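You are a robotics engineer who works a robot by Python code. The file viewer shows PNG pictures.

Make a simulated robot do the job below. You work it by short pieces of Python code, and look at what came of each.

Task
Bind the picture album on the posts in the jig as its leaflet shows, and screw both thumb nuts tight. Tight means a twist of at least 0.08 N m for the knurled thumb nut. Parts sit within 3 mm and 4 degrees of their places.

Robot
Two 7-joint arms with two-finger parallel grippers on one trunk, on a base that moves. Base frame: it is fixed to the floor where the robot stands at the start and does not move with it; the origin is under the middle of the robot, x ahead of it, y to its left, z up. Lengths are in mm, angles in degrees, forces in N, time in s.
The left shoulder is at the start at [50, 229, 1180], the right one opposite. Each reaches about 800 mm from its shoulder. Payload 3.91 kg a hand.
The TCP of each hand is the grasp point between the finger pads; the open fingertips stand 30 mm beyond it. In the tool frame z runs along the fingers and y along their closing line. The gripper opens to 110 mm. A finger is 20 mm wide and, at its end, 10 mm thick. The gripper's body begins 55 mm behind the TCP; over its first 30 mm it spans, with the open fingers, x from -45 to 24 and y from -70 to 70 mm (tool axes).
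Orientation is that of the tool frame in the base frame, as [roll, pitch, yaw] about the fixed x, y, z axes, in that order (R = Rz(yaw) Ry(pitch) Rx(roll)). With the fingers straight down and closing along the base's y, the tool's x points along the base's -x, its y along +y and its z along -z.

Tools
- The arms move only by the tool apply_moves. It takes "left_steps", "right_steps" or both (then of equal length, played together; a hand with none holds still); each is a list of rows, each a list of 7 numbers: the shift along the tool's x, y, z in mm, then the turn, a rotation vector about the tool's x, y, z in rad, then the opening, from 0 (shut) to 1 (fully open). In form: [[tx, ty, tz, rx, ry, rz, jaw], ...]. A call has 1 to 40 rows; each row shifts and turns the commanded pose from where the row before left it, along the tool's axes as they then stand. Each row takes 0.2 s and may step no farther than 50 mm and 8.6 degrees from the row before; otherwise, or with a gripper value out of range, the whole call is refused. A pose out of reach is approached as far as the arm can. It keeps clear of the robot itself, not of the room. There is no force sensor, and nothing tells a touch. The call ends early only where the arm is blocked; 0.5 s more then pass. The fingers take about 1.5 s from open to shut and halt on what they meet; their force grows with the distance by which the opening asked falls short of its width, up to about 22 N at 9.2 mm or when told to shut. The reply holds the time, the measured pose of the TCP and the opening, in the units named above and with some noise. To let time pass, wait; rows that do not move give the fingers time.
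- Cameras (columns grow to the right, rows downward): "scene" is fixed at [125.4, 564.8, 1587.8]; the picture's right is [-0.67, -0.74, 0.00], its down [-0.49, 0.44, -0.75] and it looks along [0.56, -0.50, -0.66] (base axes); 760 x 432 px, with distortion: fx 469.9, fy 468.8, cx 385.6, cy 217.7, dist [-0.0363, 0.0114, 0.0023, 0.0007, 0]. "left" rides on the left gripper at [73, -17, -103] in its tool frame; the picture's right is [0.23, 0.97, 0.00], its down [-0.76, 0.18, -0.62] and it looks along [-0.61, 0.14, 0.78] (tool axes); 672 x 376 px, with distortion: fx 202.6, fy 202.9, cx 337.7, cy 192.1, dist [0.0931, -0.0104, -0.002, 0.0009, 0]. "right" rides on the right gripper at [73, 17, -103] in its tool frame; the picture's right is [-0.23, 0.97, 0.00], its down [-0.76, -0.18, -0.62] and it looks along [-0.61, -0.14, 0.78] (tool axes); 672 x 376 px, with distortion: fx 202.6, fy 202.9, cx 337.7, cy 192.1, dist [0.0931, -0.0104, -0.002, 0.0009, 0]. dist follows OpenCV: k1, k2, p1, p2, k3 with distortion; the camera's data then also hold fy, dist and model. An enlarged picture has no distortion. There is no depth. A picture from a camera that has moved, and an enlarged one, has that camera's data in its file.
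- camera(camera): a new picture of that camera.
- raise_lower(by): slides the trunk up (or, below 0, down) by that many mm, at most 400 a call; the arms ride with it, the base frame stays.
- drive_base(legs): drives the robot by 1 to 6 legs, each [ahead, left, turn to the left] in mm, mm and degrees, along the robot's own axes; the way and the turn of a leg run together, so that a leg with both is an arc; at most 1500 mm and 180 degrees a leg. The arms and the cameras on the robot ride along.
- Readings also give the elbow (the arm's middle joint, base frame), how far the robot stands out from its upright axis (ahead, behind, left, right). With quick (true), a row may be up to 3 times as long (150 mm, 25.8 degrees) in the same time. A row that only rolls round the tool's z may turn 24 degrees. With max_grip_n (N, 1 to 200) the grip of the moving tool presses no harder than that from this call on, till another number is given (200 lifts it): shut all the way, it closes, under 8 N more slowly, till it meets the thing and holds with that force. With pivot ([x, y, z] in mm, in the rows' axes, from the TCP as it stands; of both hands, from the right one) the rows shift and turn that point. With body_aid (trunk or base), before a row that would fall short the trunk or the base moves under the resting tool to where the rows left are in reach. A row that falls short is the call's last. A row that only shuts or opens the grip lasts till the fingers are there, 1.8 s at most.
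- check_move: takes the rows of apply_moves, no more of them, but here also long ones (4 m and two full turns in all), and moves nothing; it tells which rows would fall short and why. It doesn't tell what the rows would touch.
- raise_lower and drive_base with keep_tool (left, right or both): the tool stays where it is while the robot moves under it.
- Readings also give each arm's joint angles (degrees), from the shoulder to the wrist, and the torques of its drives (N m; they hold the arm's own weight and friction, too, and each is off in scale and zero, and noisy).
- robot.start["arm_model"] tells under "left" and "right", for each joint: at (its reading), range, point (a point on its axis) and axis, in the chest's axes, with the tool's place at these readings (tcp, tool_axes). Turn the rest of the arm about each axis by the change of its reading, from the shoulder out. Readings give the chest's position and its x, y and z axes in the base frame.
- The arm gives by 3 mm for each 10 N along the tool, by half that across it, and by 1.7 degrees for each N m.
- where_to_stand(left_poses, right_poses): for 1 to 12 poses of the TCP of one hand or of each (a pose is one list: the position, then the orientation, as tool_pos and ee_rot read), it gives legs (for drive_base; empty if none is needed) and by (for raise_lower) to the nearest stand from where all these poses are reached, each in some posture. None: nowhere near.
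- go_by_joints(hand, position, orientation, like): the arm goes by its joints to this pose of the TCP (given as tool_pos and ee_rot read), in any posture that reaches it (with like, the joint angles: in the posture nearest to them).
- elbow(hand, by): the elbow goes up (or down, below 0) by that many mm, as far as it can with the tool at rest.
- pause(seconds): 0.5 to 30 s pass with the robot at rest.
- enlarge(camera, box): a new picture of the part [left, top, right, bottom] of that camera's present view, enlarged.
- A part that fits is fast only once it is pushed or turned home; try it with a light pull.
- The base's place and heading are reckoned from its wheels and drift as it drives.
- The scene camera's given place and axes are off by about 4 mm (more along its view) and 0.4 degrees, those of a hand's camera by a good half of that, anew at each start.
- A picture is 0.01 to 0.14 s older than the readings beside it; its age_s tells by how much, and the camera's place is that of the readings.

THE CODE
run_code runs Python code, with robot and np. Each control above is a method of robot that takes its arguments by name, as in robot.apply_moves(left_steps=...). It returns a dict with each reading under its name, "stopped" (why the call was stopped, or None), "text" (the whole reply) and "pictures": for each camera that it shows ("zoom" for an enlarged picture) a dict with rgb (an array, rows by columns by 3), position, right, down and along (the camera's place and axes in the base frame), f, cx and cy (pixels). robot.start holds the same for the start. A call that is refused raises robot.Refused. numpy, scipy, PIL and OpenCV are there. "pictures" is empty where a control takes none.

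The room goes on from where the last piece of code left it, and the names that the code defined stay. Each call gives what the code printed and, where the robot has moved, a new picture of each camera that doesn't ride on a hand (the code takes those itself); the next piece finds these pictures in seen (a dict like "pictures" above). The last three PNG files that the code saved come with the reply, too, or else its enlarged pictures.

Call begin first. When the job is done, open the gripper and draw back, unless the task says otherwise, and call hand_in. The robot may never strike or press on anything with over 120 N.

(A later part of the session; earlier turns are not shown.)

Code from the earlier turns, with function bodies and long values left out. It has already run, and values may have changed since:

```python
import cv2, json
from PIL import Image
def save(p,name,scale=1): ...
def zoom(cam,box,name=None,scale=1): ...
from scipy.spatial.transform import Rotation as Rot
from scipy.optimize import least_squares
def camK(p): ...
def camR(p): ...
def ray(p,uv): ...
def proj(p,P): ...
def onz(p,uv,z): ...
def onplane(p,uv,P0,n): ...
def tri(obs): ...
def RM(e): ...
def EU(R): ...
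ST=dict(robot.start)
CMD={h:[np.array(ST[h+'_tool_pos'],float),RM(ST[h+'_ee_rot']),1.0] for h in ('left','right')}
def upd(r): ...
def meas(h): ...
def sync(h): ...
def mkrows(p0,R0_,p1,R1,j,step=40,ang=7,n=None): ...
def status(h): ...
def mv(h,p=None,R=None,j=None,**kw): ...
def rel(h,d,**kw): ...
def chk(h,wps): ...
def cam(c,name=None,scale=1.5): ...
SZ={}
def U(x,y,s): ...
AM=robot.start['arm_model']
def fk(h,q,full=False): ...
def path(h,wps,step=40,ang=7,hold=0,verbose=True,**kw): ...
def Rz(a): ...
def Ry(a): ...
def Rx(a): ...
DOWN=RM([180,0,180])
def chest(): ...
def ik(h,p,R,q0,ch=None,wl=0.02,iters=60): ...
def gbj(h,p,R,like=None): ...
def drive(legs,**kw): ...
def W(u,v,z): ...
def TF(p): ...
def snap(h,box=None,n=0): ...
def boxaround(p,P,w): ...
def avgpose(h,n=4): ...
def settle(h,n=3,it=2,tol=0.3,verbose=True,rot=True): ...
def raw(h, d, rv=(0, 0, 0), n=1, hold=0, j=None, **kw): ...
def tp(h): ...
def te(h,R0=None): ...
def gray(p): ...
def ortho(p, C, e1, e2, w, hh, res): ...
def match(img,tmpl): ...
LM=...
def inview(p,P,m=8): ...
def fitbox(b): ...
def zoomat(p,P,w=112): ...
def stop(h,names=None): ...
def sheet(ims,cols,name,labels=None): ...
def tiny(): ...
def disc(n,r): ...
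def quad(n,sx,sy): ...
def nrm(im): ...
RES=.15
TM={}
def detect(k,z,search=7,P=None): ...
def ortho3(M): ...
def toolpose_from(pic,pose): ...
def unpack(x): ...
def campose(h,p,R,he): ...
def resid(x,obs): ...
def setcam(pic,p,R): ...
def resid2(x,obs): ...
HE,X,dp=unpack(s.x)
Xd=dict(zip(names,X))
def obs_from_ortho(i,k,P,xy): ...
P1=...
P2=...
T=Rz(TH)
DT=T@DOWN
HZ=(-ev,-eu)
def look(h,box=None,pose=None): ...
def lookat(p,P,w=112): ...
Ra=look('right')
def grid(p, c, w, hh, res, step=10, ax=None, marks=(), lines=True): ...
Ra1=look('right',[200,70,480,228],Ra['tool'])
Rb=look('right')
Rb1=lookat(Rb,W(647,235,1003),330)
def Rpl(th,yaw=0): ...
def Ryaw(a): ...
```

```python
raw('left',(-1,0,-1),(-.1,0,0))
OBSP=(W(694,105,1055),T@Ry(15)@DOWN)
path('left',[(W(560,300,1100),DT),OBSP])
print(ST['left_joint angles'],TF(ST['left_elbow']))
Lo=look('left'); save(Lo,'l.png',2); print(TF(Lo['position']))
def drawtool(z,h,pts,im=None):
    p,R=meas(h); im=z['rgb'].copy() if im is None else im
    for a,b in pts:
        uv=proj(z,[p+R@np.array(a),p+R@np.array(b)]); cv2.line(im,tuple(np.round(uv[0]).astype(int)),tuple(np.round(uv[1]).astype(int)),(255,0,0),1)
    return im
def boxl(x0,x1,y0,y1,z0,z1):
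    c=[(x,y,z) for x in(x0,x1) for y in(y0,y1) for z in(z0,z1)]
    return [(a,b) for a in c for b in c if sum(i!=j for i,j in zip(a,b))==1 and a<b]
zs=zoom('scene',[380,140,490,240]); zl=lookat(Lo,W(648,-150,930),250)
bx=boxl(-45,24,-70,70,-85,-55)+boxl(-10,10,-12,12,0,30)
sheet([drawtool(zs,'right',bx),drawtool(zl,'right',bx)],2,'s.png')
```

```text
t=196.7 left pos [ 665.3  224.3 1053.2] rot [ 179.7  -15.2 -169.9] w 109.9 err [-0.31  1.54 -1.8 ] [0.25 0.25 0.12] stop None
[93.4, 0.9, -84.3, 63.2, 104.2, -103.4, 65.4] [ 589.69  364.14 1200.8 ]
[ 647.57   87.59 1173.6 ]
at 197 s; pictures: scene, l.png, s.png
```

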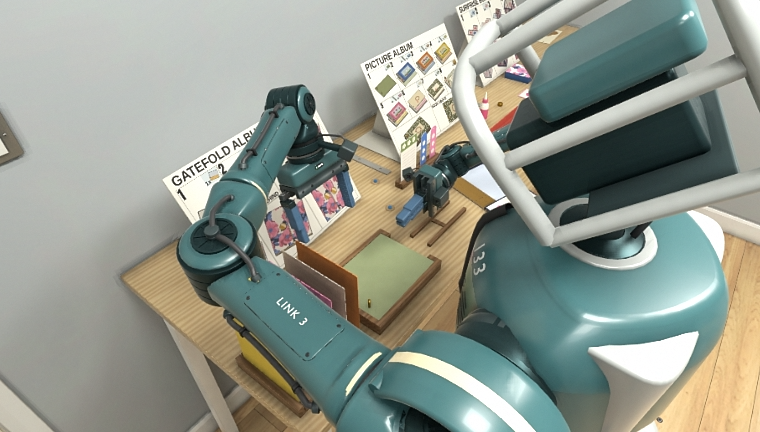

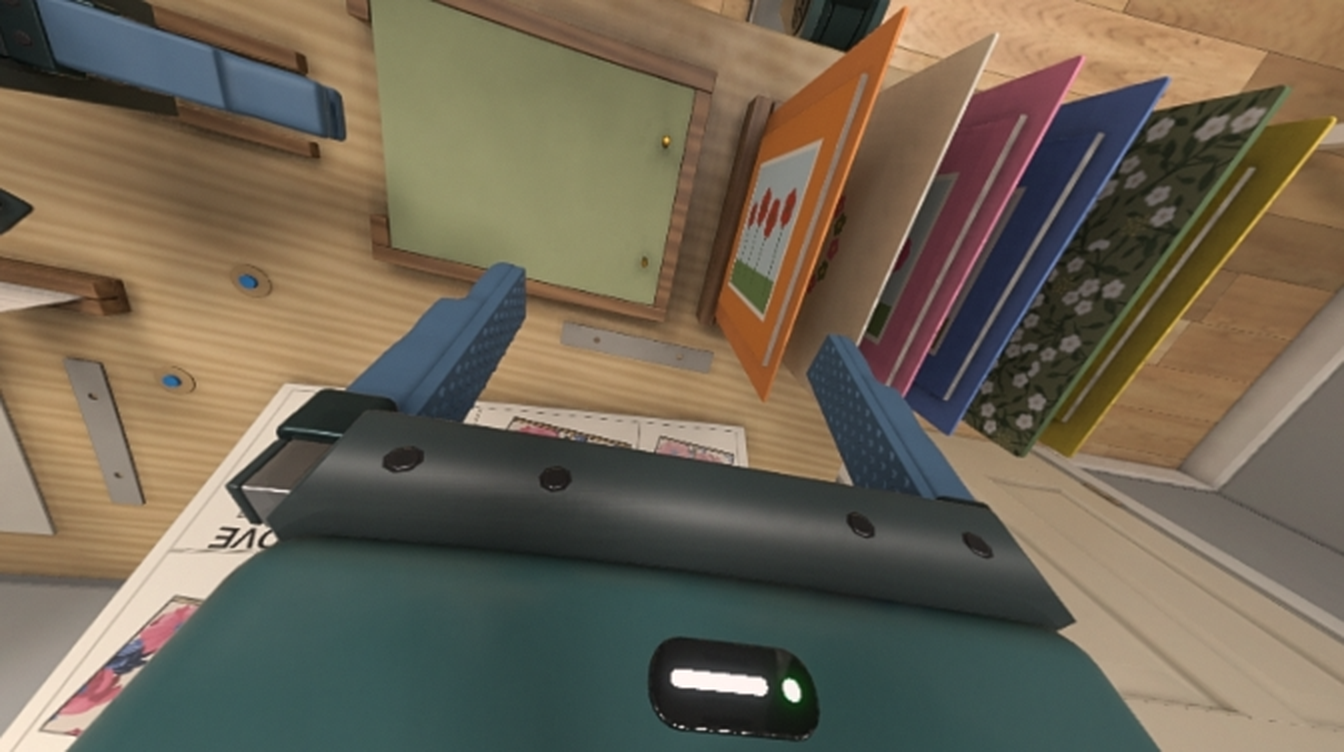

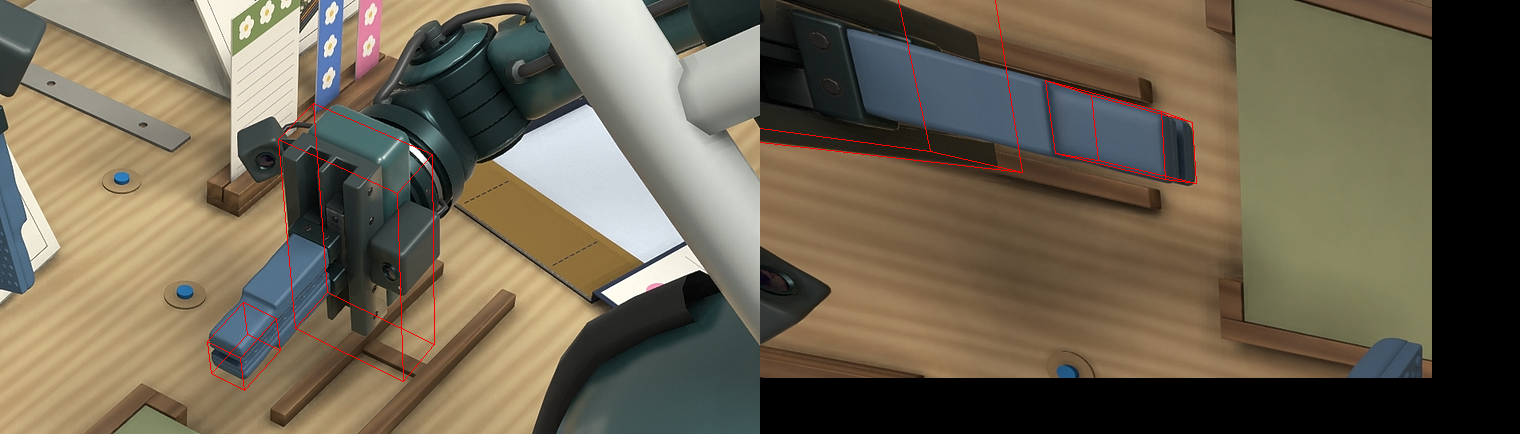

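```python
P1j,P2j=P1.copy(),P2.copy()
def pnp(pics_obs,tool0,h,sp=1.0,sr=.15,sig=.1):
    p0,R0_=tool0
    def f(x):
        c,Rc=campose(h,p0+x[:3],Rot.from_rotvec(np.radians(x[3:])).as_matrix()@R0_,HE[h]); r=[]
        for z,uv,P in pics_obs:
            Pc=Rc.T@(P-c); v=np.array([(uv[0]-z['cx'])/z['f'],(uv[1]-z['cy'])/z['f'],1]); v/=np.linalg.norm(v)
            r+=list((Pc-v*np.linalg.norm(Pc))/sig)
        return np.r_[r,x[:3]/sp,x[3:]/sr]
    s=least_squares(f,np.zeros(6),loss='soft_l1'); x=s.x
    e=np.linalg.norm(s.fun[:-6].reshape(-1,3),axis=1)*sig
    return (p0+x[:3],Rot.from_rotvec(np.radians(x[3:])).as_matrix()@R0_),x,e
for k in ('nh','fh','ff','nf','h1','h2','b1','b2'): LM[k]=(Xd[k],HZ,LM[k][2])
def locate(h,keys,search=3,verbose=True,sp=1.0,sr=.15,thr=.85):
    p=look(h); ob=[]; ks=[]
    for k in keys:
        if not inview(p,LM[k][0]): continue
        z=lookat(p,LM[k][0]); uv,m,Q=detect(k,z,search)
        if m>thr: ob.append((z,uv,LM[k][0])); ks.append(k)
    tool,x,e=pnp(ob,p['tool'],h,sp,sr)
    if verbose: print('loc',h,ks,'corr',np.r_[TF(x[:3]),T.T@x[3:]],'res',e)
    q=setcam(p,*tool); q['tool']=tool; return q
Lo=locate('left',['nh','fh','ff','nf','h1','h2','b1','b2'])
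za=lookat(Lo,P1); zb=lookat(Lo,P2); zc=lookat(Lo,W(660,20,828),330)
sheet([grid(za,TF(P1),50,50,.1,5,marks=[TF(P1)],lines=False),grid(zb,TF(P2),50,50,.1,5,marks=[TF(P2)],lines=False)],2,'s.png')
Image.fromarray(grid(zc,(670,20,828.5),300,260,.3,20,lines=False)).save('s2.png')
```

```text
loc left ['nh', 'fh', 'ff', 'h1', 'h2', 'b1', 'b2'] corr [-0.08 -1.04  0.85 -0.01  0.02 -0.07] res [0.18 0.08 0.2  0.05 0.1  0.11 0.12]
at 197 s; pictures: s.png, s2.png
```

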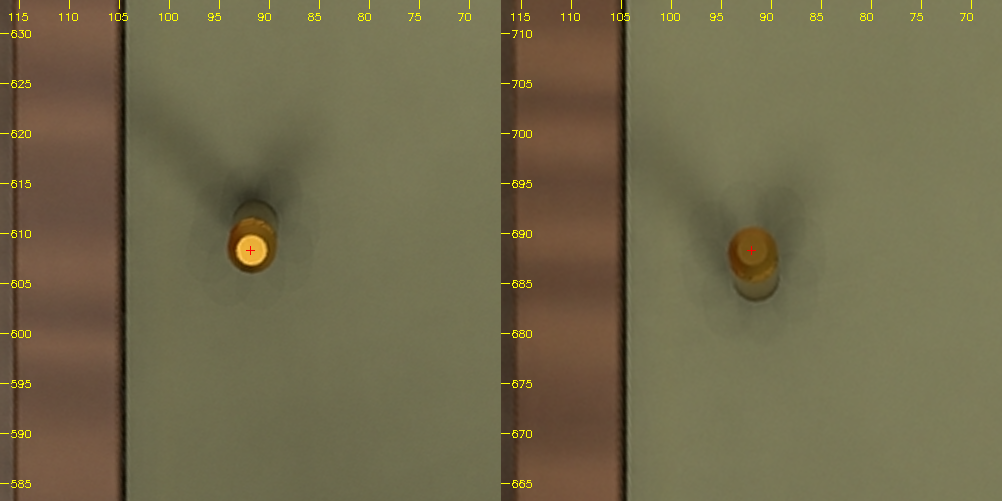

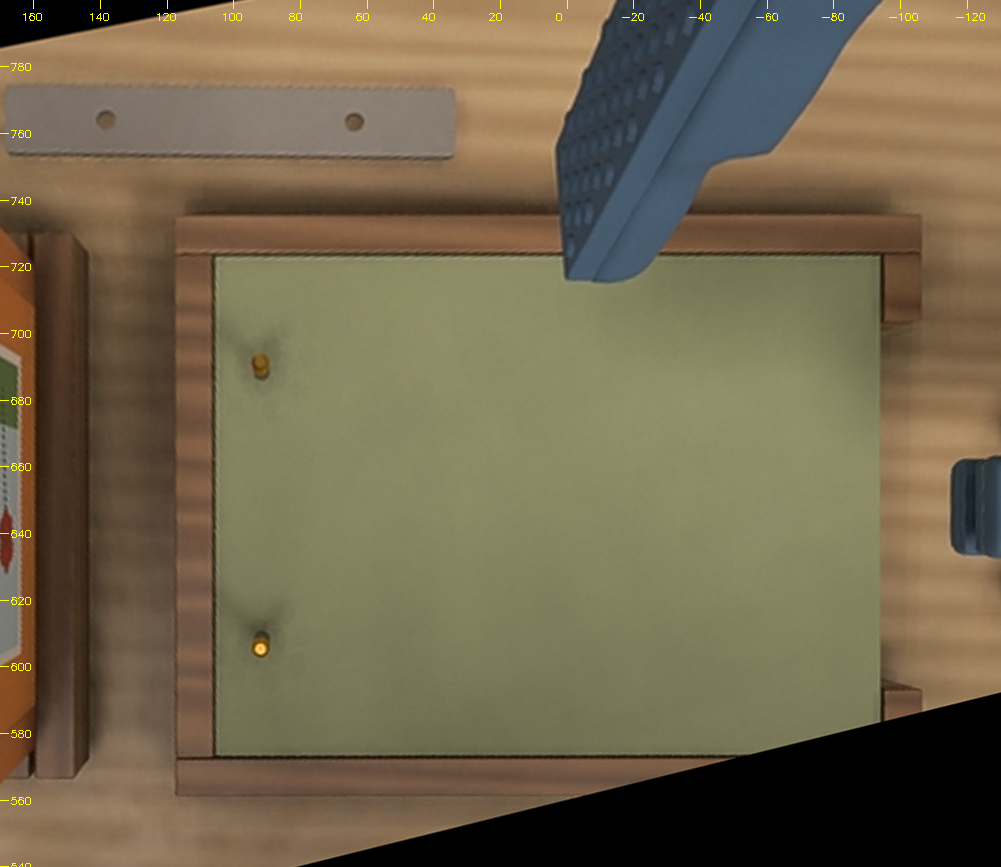

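```python
for k,P,sz in (('r_nh',W(561.3,117.5,828.5),16),('r_fh',W(735.5,117.5,828.5),16),('r_ff',W(735.5,-106,828.5),16),('p1',P1,4.4),('p2',P2,4.4),('k_n',W(571,147,822),20),('k_f',W(729,149,822),14)):
    LM[k]=(P,HZ,sz); TM[k]=ortho(lookat(Lo,P),P,*HZ,sz,sz,RES)
Lo=locate('left',['r_nh','r_fh','r_ff','p1','p2','k_n','k_f','h1','h2','b1','b2'])
LPARK=(W(450,560,1100),DT)
path('left',[(W(560,300,1100),DT),LPARK])
path('right',[(W(640,-90,1060),Rpl(50)),(W(630,-50,1120),Ryaw(-179)),(W(630,50,1120),Ryaw(-80)),(W(647,252.5,1100),DT,14/110),(W(647,252.5,1040),DT)],hold=2)
Ra=look('right'); z=lookat(Ra,W(647,252.5,1003),150); save(z,'z1.png',1.5); print(TF(Ra['tool'][0]))
```

```text
loc left ['r_nh', 'r_fh', 'r_ff', 'p1', 'p2', 'k_n', 'k_f', 'h1', 'h2', 'b1', 'b2'] corr [-0.14 -1.03  0.78 -0.02  0.01 -0.06] res [0.04 0.05 0.02 0.01 0.02 0.04 0.02 0.06 0.1  0.09 0.07]
t=200.1 left pos [ 348.6  630.2 1101.9] rot [ 180.     0.1 -170. ] w 109.9 err [1.58 1.17 1.9 ] [ 0.02 -0.1   0.1 ] stop None
t=209.4 right pos [ 594.8  359.9 1041.1] rot [-179.9    0.4 -170.1] w 13.7 err [ 0.85 -0.08  1.1 ] [-0.03 -0.41 -0.  ] stop None
[ 648.64  252.01 1040.35]
at 209 s; pictures: scene, z1.png
```

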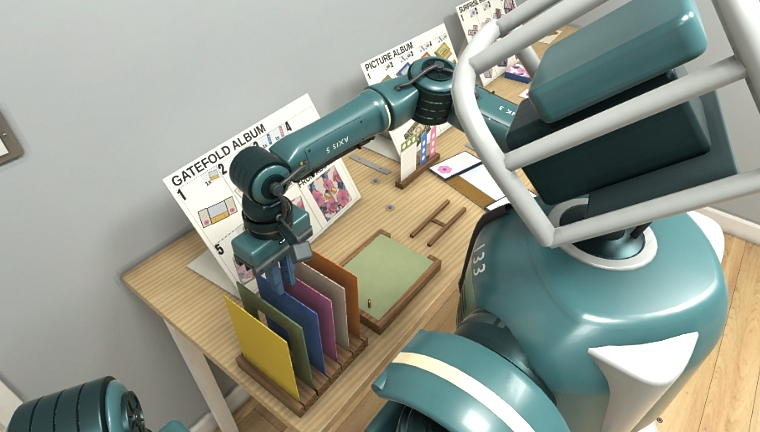

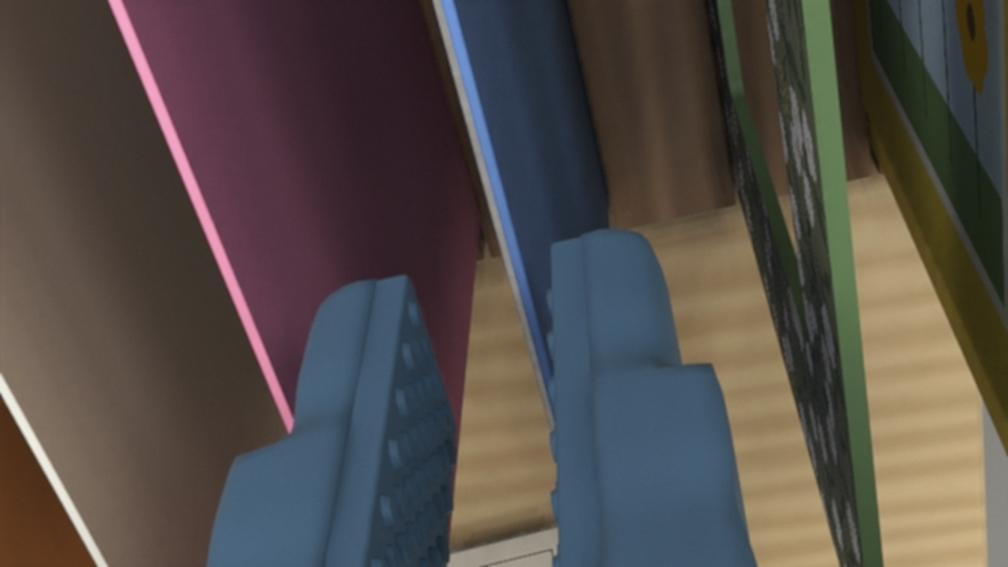

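```python
mv('right',W(647,252.5,994),step=10)
Ra=look('right'); z=lookat(Ra,W(630,252.5,1001),150)
p,R=Ra['tool']; print(TF(p))
sheet([z['rgb'],grid(z,(620,252.5,1001),50,70,.2,5,marks=[TF(p),TF(p)-[20,0,0]],lines=False)],2,'s.png')
```

```text
t=210.8 right pos [594.7 359.4 993.6] rot [-179.9    0.4 -170.1] w 13.7 err [ 0.75 -0.58 -0.4 ] [-0.03 -0.41 -0.  ] stop None
[648.18 252.03 993.89]
at 211 s; pictures: scene, s.png
```

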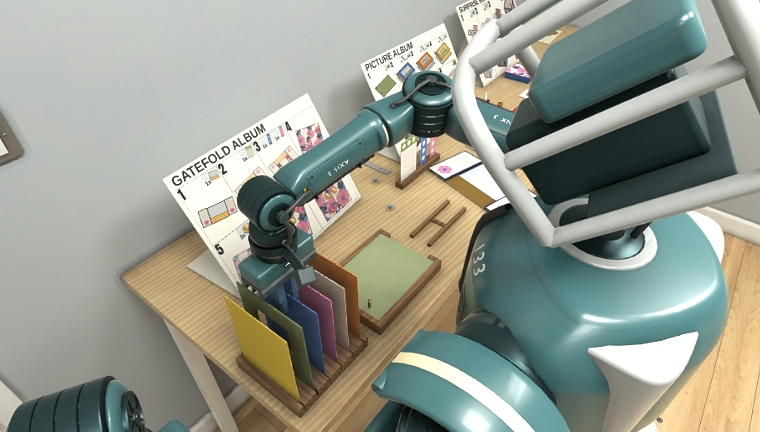

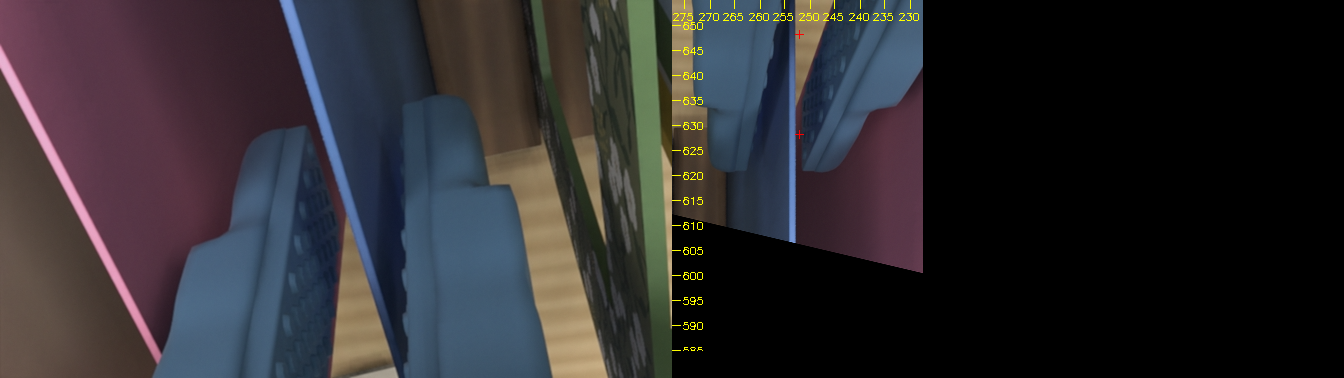

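```python
mv('right',None,None,0.0,hold=2)
mv('right',W(647,253,1030),step=8)
zs=zoom('scene',[200,200,400,430],'z1.png',1.3)
print(ST['right_joint torques'])
```

```text
t=212.0 right pos [595.  360.5 995.8] rot [ 179.7    0.3 -170.1] w 3.0 err [1.05 0.52 1.8 ] [ 0.35 -0.24  0.  ] stop None
t=213.9 right pos [ 595.1  359.9 1030.8] rot [-179.9    0.2 -170.1] w 2.8 err [ 1.23 -0.57  0.8 ] [-0.06 -0.21 -0.  ] stop None
[8.23, 2.54, 4.93, -1.41, 0.05, -0.1, 0.06]
at 214 s; pictures: scene, z1.png
```

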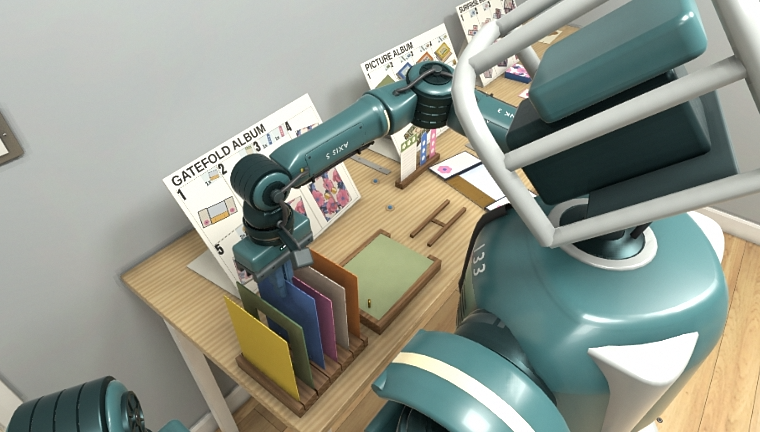

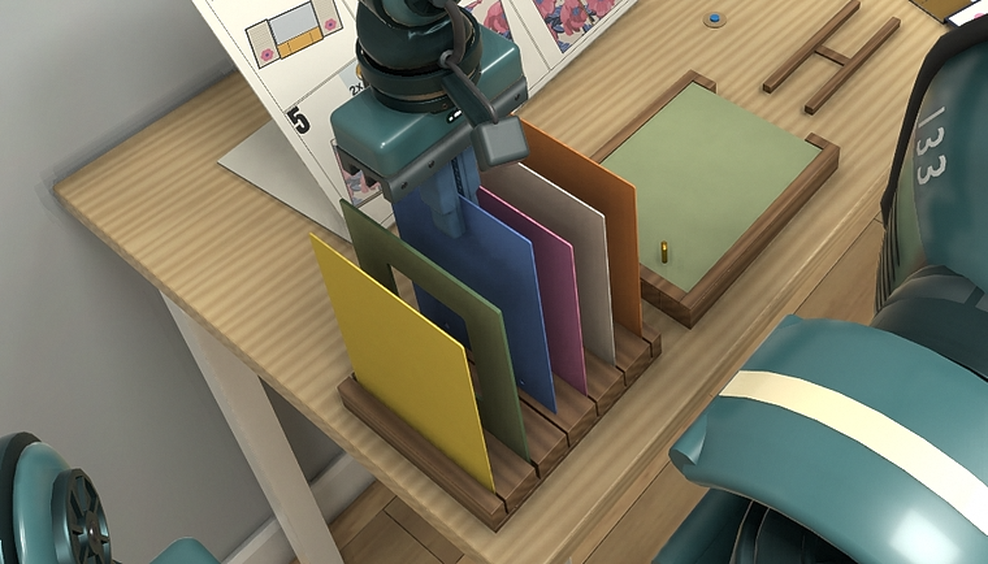

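```python
def carry_page(v):
    ok=path('right',[(W(647,v,1215),DT)],step=25)
    ok=ok and path('right',[(W(630,0,1215),Ryaw(-80)),(W(630,-50,1150),Ryaw(-179)),(W(640,-110,1080),Rpl(50)),(W(648,-130,930),Rpl(8))],step=25,ang=6)
    return ok
if carry_page(253):
    path('left',[(W(560,300,1100),DT),OBSP])
    KEYS=['r_nh','r_fh','r_ff','p1','p2','k_n','k_f','h1','h2','b1','b2']
    Lo=locate('left',KEYS); save(Lo,'l.png',1.5)
```

```text
t=216.1 right pos [ 592.7  362.2 1215.9] rot [-179.9    0.2 -170.1] w 2.8 err [-1.17  1.73  0.9 ] [-0.06 -0.21 -0.  ] stop None
t=226.1 right pos [664.8 -19.2 930.9] rot [-98.   -0.1  10.1] w 0.0 err [ 4.1  -2.55  0.9 ] [ 0.02 -0.1   0.2 ] stop None
t=229.6 left pos [ 666.   221.6 1058. ] rot [ 179.7  -14.8 -169.8] w 109.9 err [ 0.39 -1.16  3.  ] [ 0.32 -0.15  0.22] stop None
loc left ['r_nh', 'r_fh', 'r_ff', 'p1', 'p2', 'k_n', 'k_f', 'h1', 'h2', 'b1', 'b2'] corr [-0.06 -0.95  0.1   0.07  0.02  0.03] res [0.03 0.04 0.05 0.02 0.02 0.09 0.08 0.07 0.11 0.09 0.05]
at 230 s; pictures: scene, l.png
```

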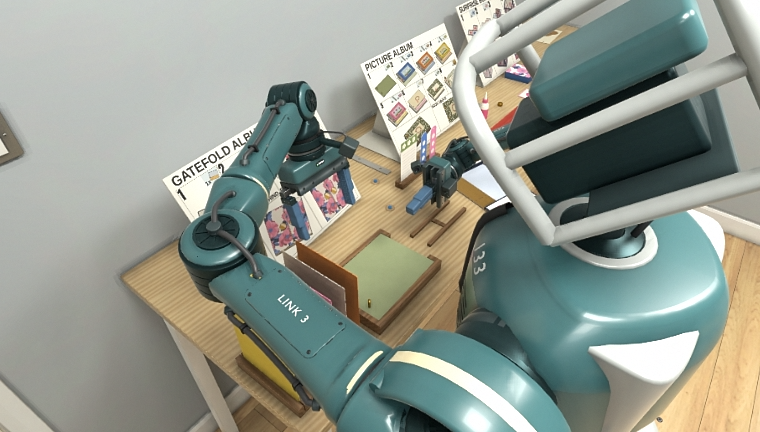

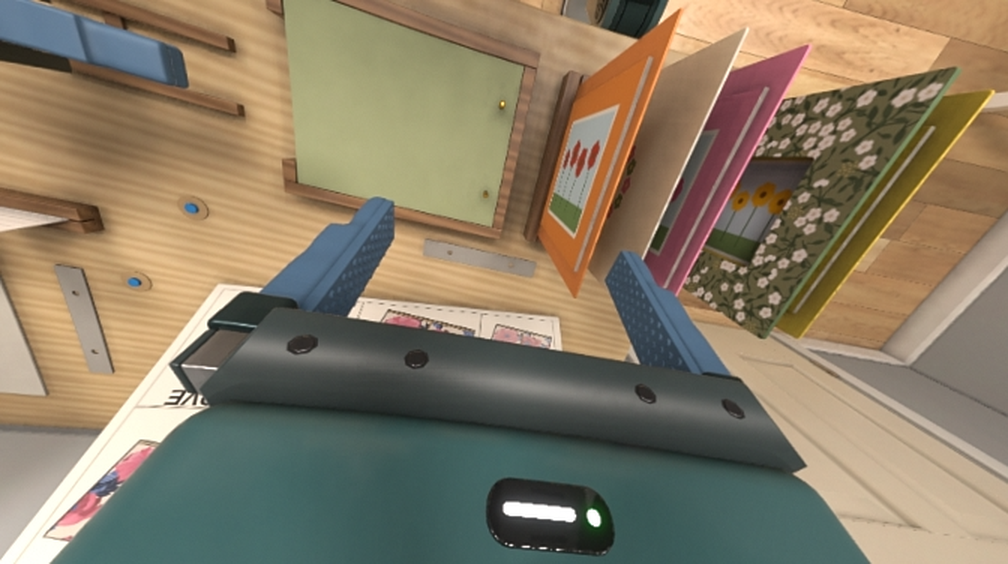

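```python
print(ST['right_joint angles'],TF(ST['right_elbow']))
Rr=look('right'); save(Rr,'r.png',1.5)
path('left',[(W(600,105,1100),T@Ry(15)@DOWN),(W(500,105,1080),T@Ry(25)@DOWN)])
Lx=look('left'); save(Lx,'l.png',2)
```

```text
[77.8, 65.2, -116.8, 78.1, 4.3, 75.1, -37.4] [ 417.99 -352.11 1143.7 ]
t=231.3 left pos [ 474.6  190.7 1080.2] rot [ 179.9  -24.7 -169.8] w 109.9 err [0.1 1.3 0.2] [ 0.14 -0.28  0.26] stop None
at 231 s; pictures: scene, r.png, l.png
```

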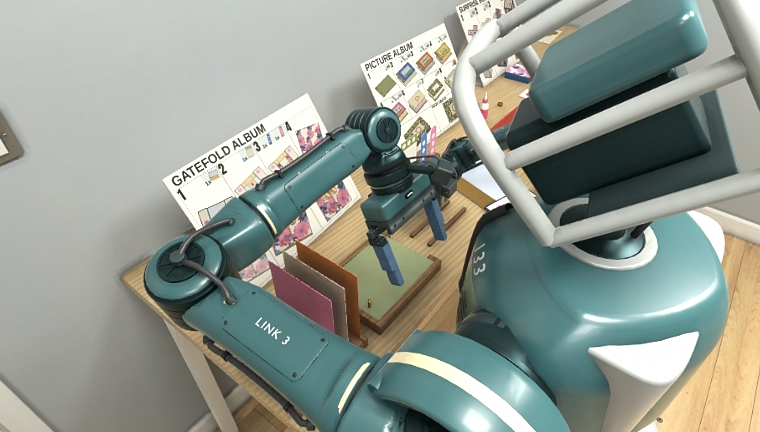

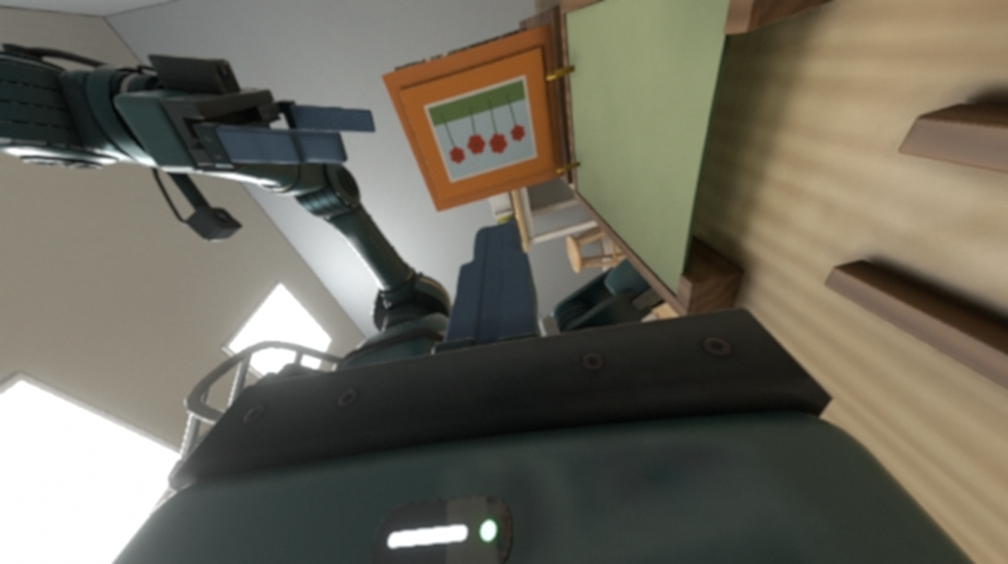

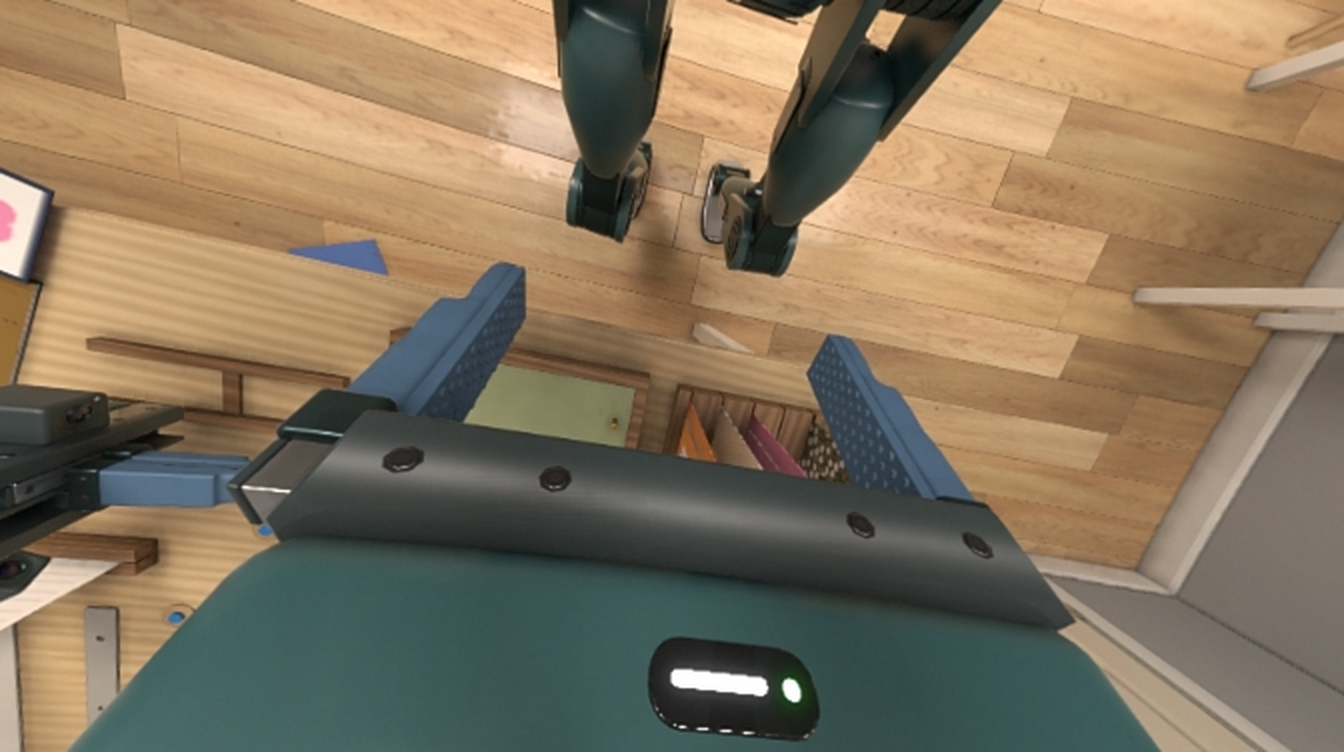

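```python
print(ST['text'])
for uv in [(376,240),(388,275),(290,250)]: print(TF(onz(Lx,U(*uv,2),2)))
path('right',[(W(600,-200,1000),Rpl(50)),(W(480,-250,1050),Ryaw(-179)),(W(430,-350,1000),Ryaw(-90))])
print(ST['right_joint angles'],TF(ST['right_elbow']))
mv('right',W(380,-400,950),Ryaw(-20),1.0)
print(ST['right_joint angles'],TF(ST['right_elbow']))
Rr=look('right'); save(Rr,'r.png',2)
```

```text
time: 231.3
left_tool_pos: [474.6, 190.7, 1080.2]
left_ee_rot: [179.9, -24.7, -169.8]
left_gripper_width: 109.9
left_joint angles: [92.4, 8.0, -79.4, 102.8, 119.6, -96.7, 99.8]
left_joint torques: [11.92, 0.35, 6.33, -0.85, 0.51, 0.04, -0.02]
left_elbow: [513.4, 497.6, 1196.3]
right_tool_pos: [664.4, -18.9, 930.6]
right_ee_rot: [-97.9, -0.1, 9.9]
right_gripper_width: 0.0
right_joint angles: [77.9, 65.2, -116.8, 78.1, 4.3, 75.1, -37.4]
right_joint torques: [6.63, 4.0, 4.42, 0.55, 0.99, 0.35, 0.03]
right_elbow: [471.4, -277.7, 1142.0]
left joints allow a turn about the tool's z of: [280.0, -100.0]
trunk travel left (down, up): [-400.0, 103.0]
robot x, y, heading: [199.6, 185.7, 9.5]
stands out: [526.0, 295.0, 307.0, 566.0]
chest position: [199.0, 188.5, 1181.8]
chest axes: [[0.9862, 0.1654, 0.0001], [-0.1654, 0.9862, 0.0001], [-0.0001, -0.0001, 1.0]]
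[ 527.99 -566.45    2.  ]
[ 607.59 -537.81    2.  ]
[ 599.96 -746.78    2.  ]
t=236.8 right pos [ 487.1 -272.2 1001. ] rot [179.8   0.1 100. ] w 0.0 err [ 3.33 -1.34  1.  ] [-0.06 -0.21  0.1 ] stop None
[103.1, 121.3, -95.7, 125.6, -92.5, 98.3, -86.0] [ 134.54 -352.28 1149.7 ]
t=239.3 right pos [ 445.  -331.6  950.9] rot [179.9   0.2 170.4] w 109.9 err [ 1.89 -2.89  0.9 ] [ 0.06 -0.21  0.5 ] stop None
[96.9, 130.7, -99.5, 119.5, -96.0, 88.3, -171.6] [  91.55 -328.13 1151.9 ]
at 239 s; pictures: scene, r.png
```

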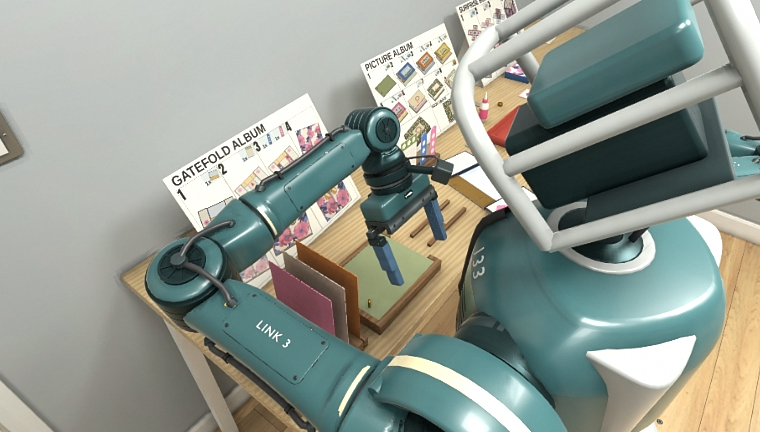

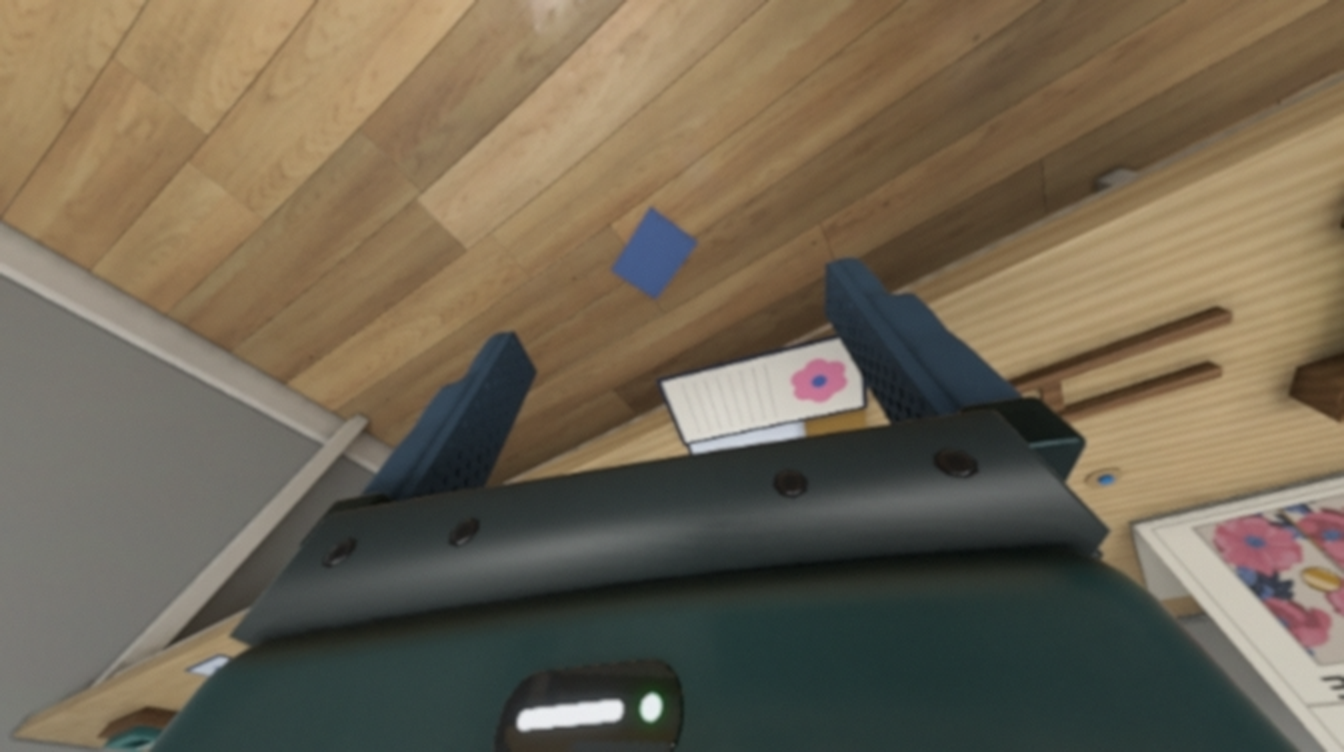

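```python
z=lookat(Rr,W(630,-640,2),80)
Image.fromarray(grid(z,(630,-640,3),320,320,.4,20,lines=False)).save('s.png')
save(z,'z1.png',1.5)
print(robot.where_to_stand(right_poses=[[*map(float,W(600,-640,32)),*map(float,EU(DT))]])['text'])
print(robot.where_to_stand(right_poses=[[*map(float,W(300,-640,32)),*map(float,EU(DT))]],left_poses=[[*map(float,W(300,-480,32)),*map(float,EU(DT))]])['text'])
for h in ('left','right'):
    P=np.array(AM[h]['point']); print(np.linalg.norm(P[3]-P[1]),np.linalg.norm(P[5]-P[3]),np.linalg.norm(np.array(AM[h]['tcp'])-P[5]))
```

```text
legs: None
by: None
legs: None
by: None
310.6136024065913 300.57546473390005 190.00023684195764
310.6395177693914 300.70520447774095 190.00005263157166
at 239 s; pictures: scene, s.png, z1.png
```

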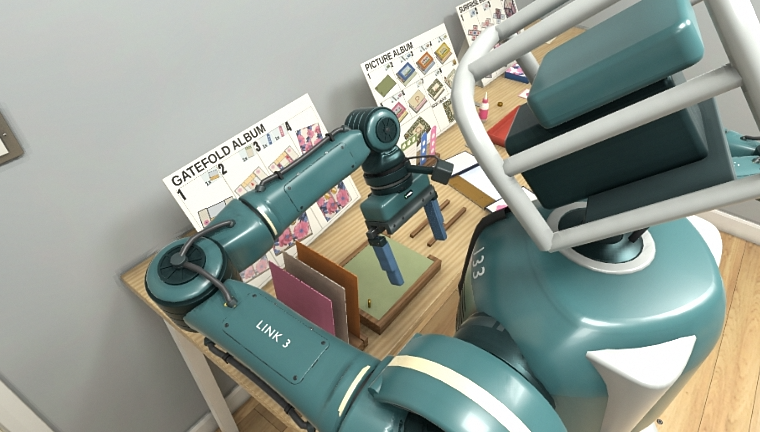

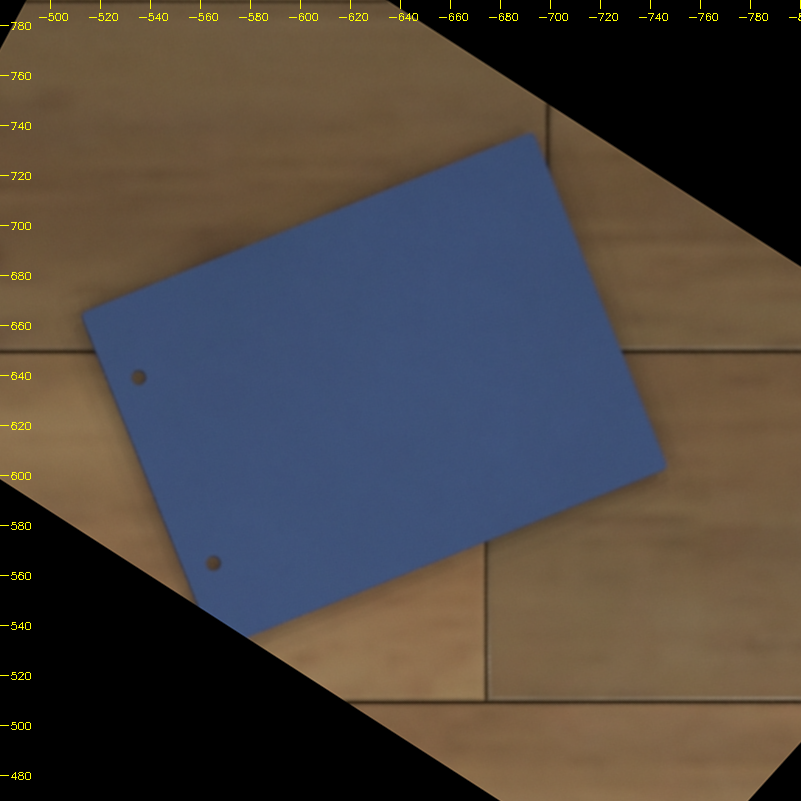

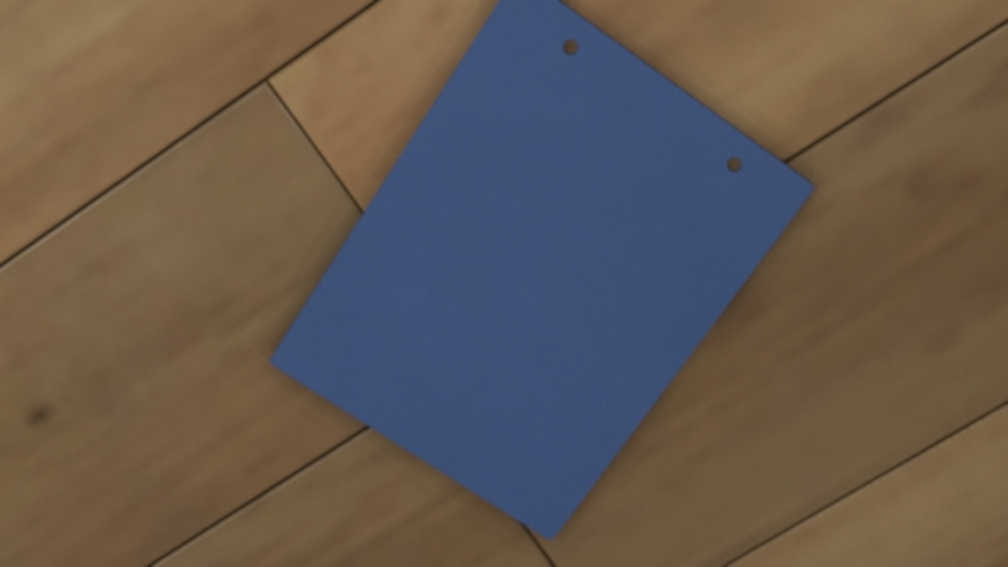

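```python
for z_ in (20,32,50,80,120,160,220):
    print(z_,[robot.where_to_stand(right_poses=[[*map(float,W(u_,v_,z_)),*map(float,EU(Ryaw(-60)))]])['text'].replace('\n',' ') for u_,v_ in ((280,-180),(560,-600))])
path('right',[(W(430,-350,1000),Ryaw(-90),0.0),(W(520,-200,1080),Ryaw(-60)),(W(647,100,1100),DT),(W(647,253,1100),DT)],verbose=False) if False else None
```

```text
20 ['legs: None by: None', 'legs: None by: None']
32 ['legs: [[-300.0, -225.0, 0.0], [0.0, 0.0, 60.0]] by: -400.0', 'legs: [[0.0, -600.0, 0.0], [0.0, 0.0, 60.0]] by: -400.0']
50 ['legs: [[0.0, 75.0, 0.0]] by: -400.0', 'legs: [[75.0, -450.0, 0.0], [0.0, 0.0, 15.0]] by: -400.0']
80 ['legs: [[0.0, 75.0, 0.0]] by: -400.0', 'legs: [[75.0, -450.0, 0.0], [0.0, 0.0, 15.0]] by: -400.0']
120 ['legs: [[0.0, 75.0, 0.0]] by: -400.0', 'legs: [[75.0, -450.0, 0.0], [0.0, 0.0, 15.0]] by: -400.0']
160 ['legs: [[0.0, 75.0, 0.0]] by: -400.0', 'legs: [[75.0, -450.0, 0.0]] by: -400.0']
220 ['legs: [[0.0, 75.0, 0.0]] by: -400.0', 'legs: [[75.0, -300.0, 0.0]] by: -400.0']
at 239 s; pictures: scene
```

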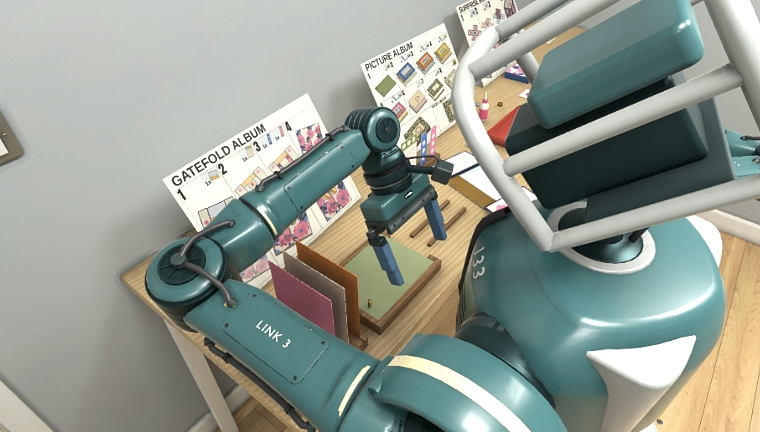

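```python
path('left',[(W(520,300,1100),DT),LPARK])
path('right',[(W(430,-350,1000),Ryaw(-90),0.0),(W(520,-200,1080),Ryaw(-60)),(W(647,100,1100),DT),(W(647,253,1060),DT)])
print(ST['right_joint angles'])
mv('right',W(647,253,1215),step=25); print(ST['right_joint angles'],TF(ST['right_elbow']))
p,R,j=CMD['right']; rows=[]
for p1,R1 in [(W(630,0,1215),Ryaw(-80)),(W(630,-50,1150),Ryaw(-179)),(W(640,-110,1080),Rpl(50)),(W(648,-130,930),Rpl(8))]:
    rr=mkrows(p,R,p1,R1,0.0,25,6); rows+=rr; print(len(rr)); p,R=p1,R1
for i in range(0,len(rows),3):
    t=ST['time']; r=upd(robot.apply_moves(right_steps=rows[i:i+3]))
    print(i,round(r['time']-t,1),tp('right'),np.array(r['right_joint angles']),TF(r['right_elbow']).round(),r['chest position'][2],r['stopped'])
CMD['right']=[p,R,0.0]; status('right')
```

```text
t=242.3 left pos [ 346.7  628.8 1099.4] rot [-180.     0.2 -170.1] w 109.9 err [-0.32 -0.23 -0.6 ] [ 0.03 -0.2   0.  ] stop None
t=248.5 right pos [ 594.   360.  1060.2] rot [-179.9    0.3 -169.9] w 0.0 err [ 0.13 -0.47  0.2 ] [-0.05 -0.31  0.2 ] stop None
[99.4, -3.9, -89.2, 77.5, -81.1, 92.3, -98.9]
t=250.3 right pos [ 592.3  359.  1211.9] rot [-179.9    0.3 -169.9] w 0.0 err [-1.57 -1.47 -3.1 ] [-0.05 -0.31  0.2 ] stop None
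[117.6, -7.3, -84.2, 62.7, -66.3, 103.8, -106.3] [ 550.43  -21.35 1321.2 ]
14
17
7
7
0 1.1 [ 643.62  197.38 1213.2 ] [118.1   3.1 -85.2  74.1 -64.2 103.3 -88.1] [ 553.  -77. 1328.] 1179.4 None
3 1.1 [ 639.46  145.63 1215.7 ] [120.1  12.9 -87.4  83.8 -61.6 101.8 -71.9] [ 541. -131. 1336.] 1179.9 None
6 1.1 [ 634.39   92.71 1214.6 ] [121.5  22.3 -89.2  91.3 -60.3 101.8 -57.1] [ 526. -180. 1333.] 1179.9 None
9 1.1 [ 632.04   35.06 1216.7 ] [124.6  31.8 -92.3  96.6 -58.7 102.1 -44.4] [ 501. -226. 1333.] 1180.1 None
12 1.0 [ 631.03   -2.73 1211.5 ] [125.8  38.2 -94.7  99.8 -59.1 102.2 -31. ] [ 485. -252. 1330.] 1180.1 None
15 1.0 [ 630.3   -12.15 1200.8 ] [127.6  39.9 -98.7 101.5 -58.8  99.7 -15.2] [ 475. -264. 1329.] 1179.9 None
18 1.1 [ 632.21  -21.52 1187.4 ] [ 128.2   41.5 -101.3  103.1  -59.3   97.8    0.8] [ 472. -270. 1327.] 1179.9 None
21 1.0 [ 631.78  -30.98 1177.2 ] [ 130.    43.  -105.3  104.9  -59.2   95.3   16.9] [ 461. -274. 1330.] 1180.2 None
24 1.0 [ 633.23  -39.56 1165.3 ] [ 130.6   44.3 -107.9  106.1  -59.8   93.6   33.3] [ 458. -283. 1331.] 1180.2 None
27 0.9 [ 633.18  -48.58 1154.9 ] [ 131.9   45.6 -111.7  107.6  -60.2   91.1   49. ] [ 453. -286. 1328.] 1179.8 None
30 1.0 [ 634.61  -67.11 1131.6 ] [ 128.3   55.5 -111.8  109.5  -59.4   84.6   48.9] [ 429. -322. 1294.] 1179.8 None
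33 1.1 [ 638.5   -93.67 1099.9 ] [ 120.6   67.8 -110.6  109.2  -54.5   76.2   36.5] [ 397. -360. 1243.] 1179.8 None
36 1.1 [ 644.21 -114.46 1060.5 ] [ 109.3   75.2 -110.4  104.3  -42.5   68.5   17.6] [ 370. -374. 1208.] 1179.8 None
39 1.1 [ 646.5  -122.88  995.6 ] [  93.6   74.4 -113.1   95.   -21.1   64.5  -10.5] [ 377. -373. 1178.] 1181.3 None
42 1.1 [ 649.4 -130.7  930.9] [  73.5   66.  -110.4   78.3    1.1   75.1  -35.5] [ 409. -358. 1134.] 1181.3 None
t=266.1 right pos [662.2 -17.1 930.9] rot [-98.   -0.4  10.2] w 0.0 err [ 1.5  -0.45  0.9 ] [ 0.07 -0.39  0.3 ] stop None
at 266 s; pictures: scene
```

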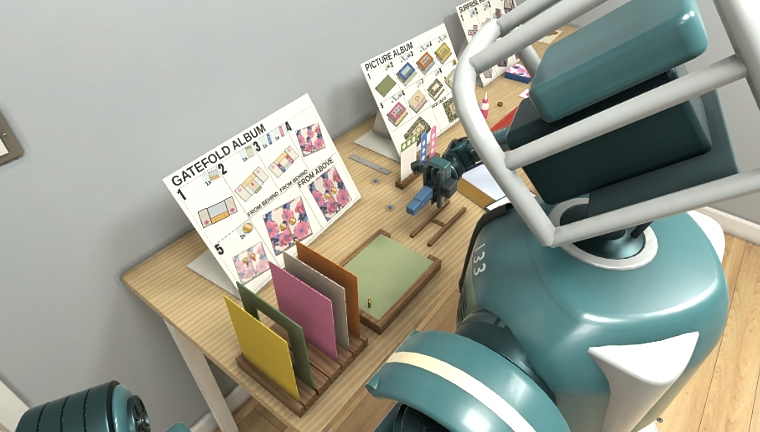

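```python
path('right',[(W(600,-150,1050),Rpl(50)),(W(520,-200,1080),Ryaw(-150)),(W(470,-300,1080),Ryaw(-100))])
a=zoom('scene',[330,130,480,250]); b=zoom('scene',[200,230,390,430])
def dif(x,y): return np.clip(np.abs(x['rgb'].astype(int)-y['rgb'].astype(int))*3,0,255).astype(np.uint8)
sheet([a['rgb'],dif(a,SZ['mid']),b['rgb'],dif(b,SZ['rack'])],2,'s.png')
```

```text
t=270.9 right pos [ 519.9 -215.5 1083.7] rot [-179.8    0.    90.1] w 0.0 err [ 5.32 -0.77  3.7 ] [0.  0.2 0.2] stop None
at 271 s; pictures: scene, s.png
```

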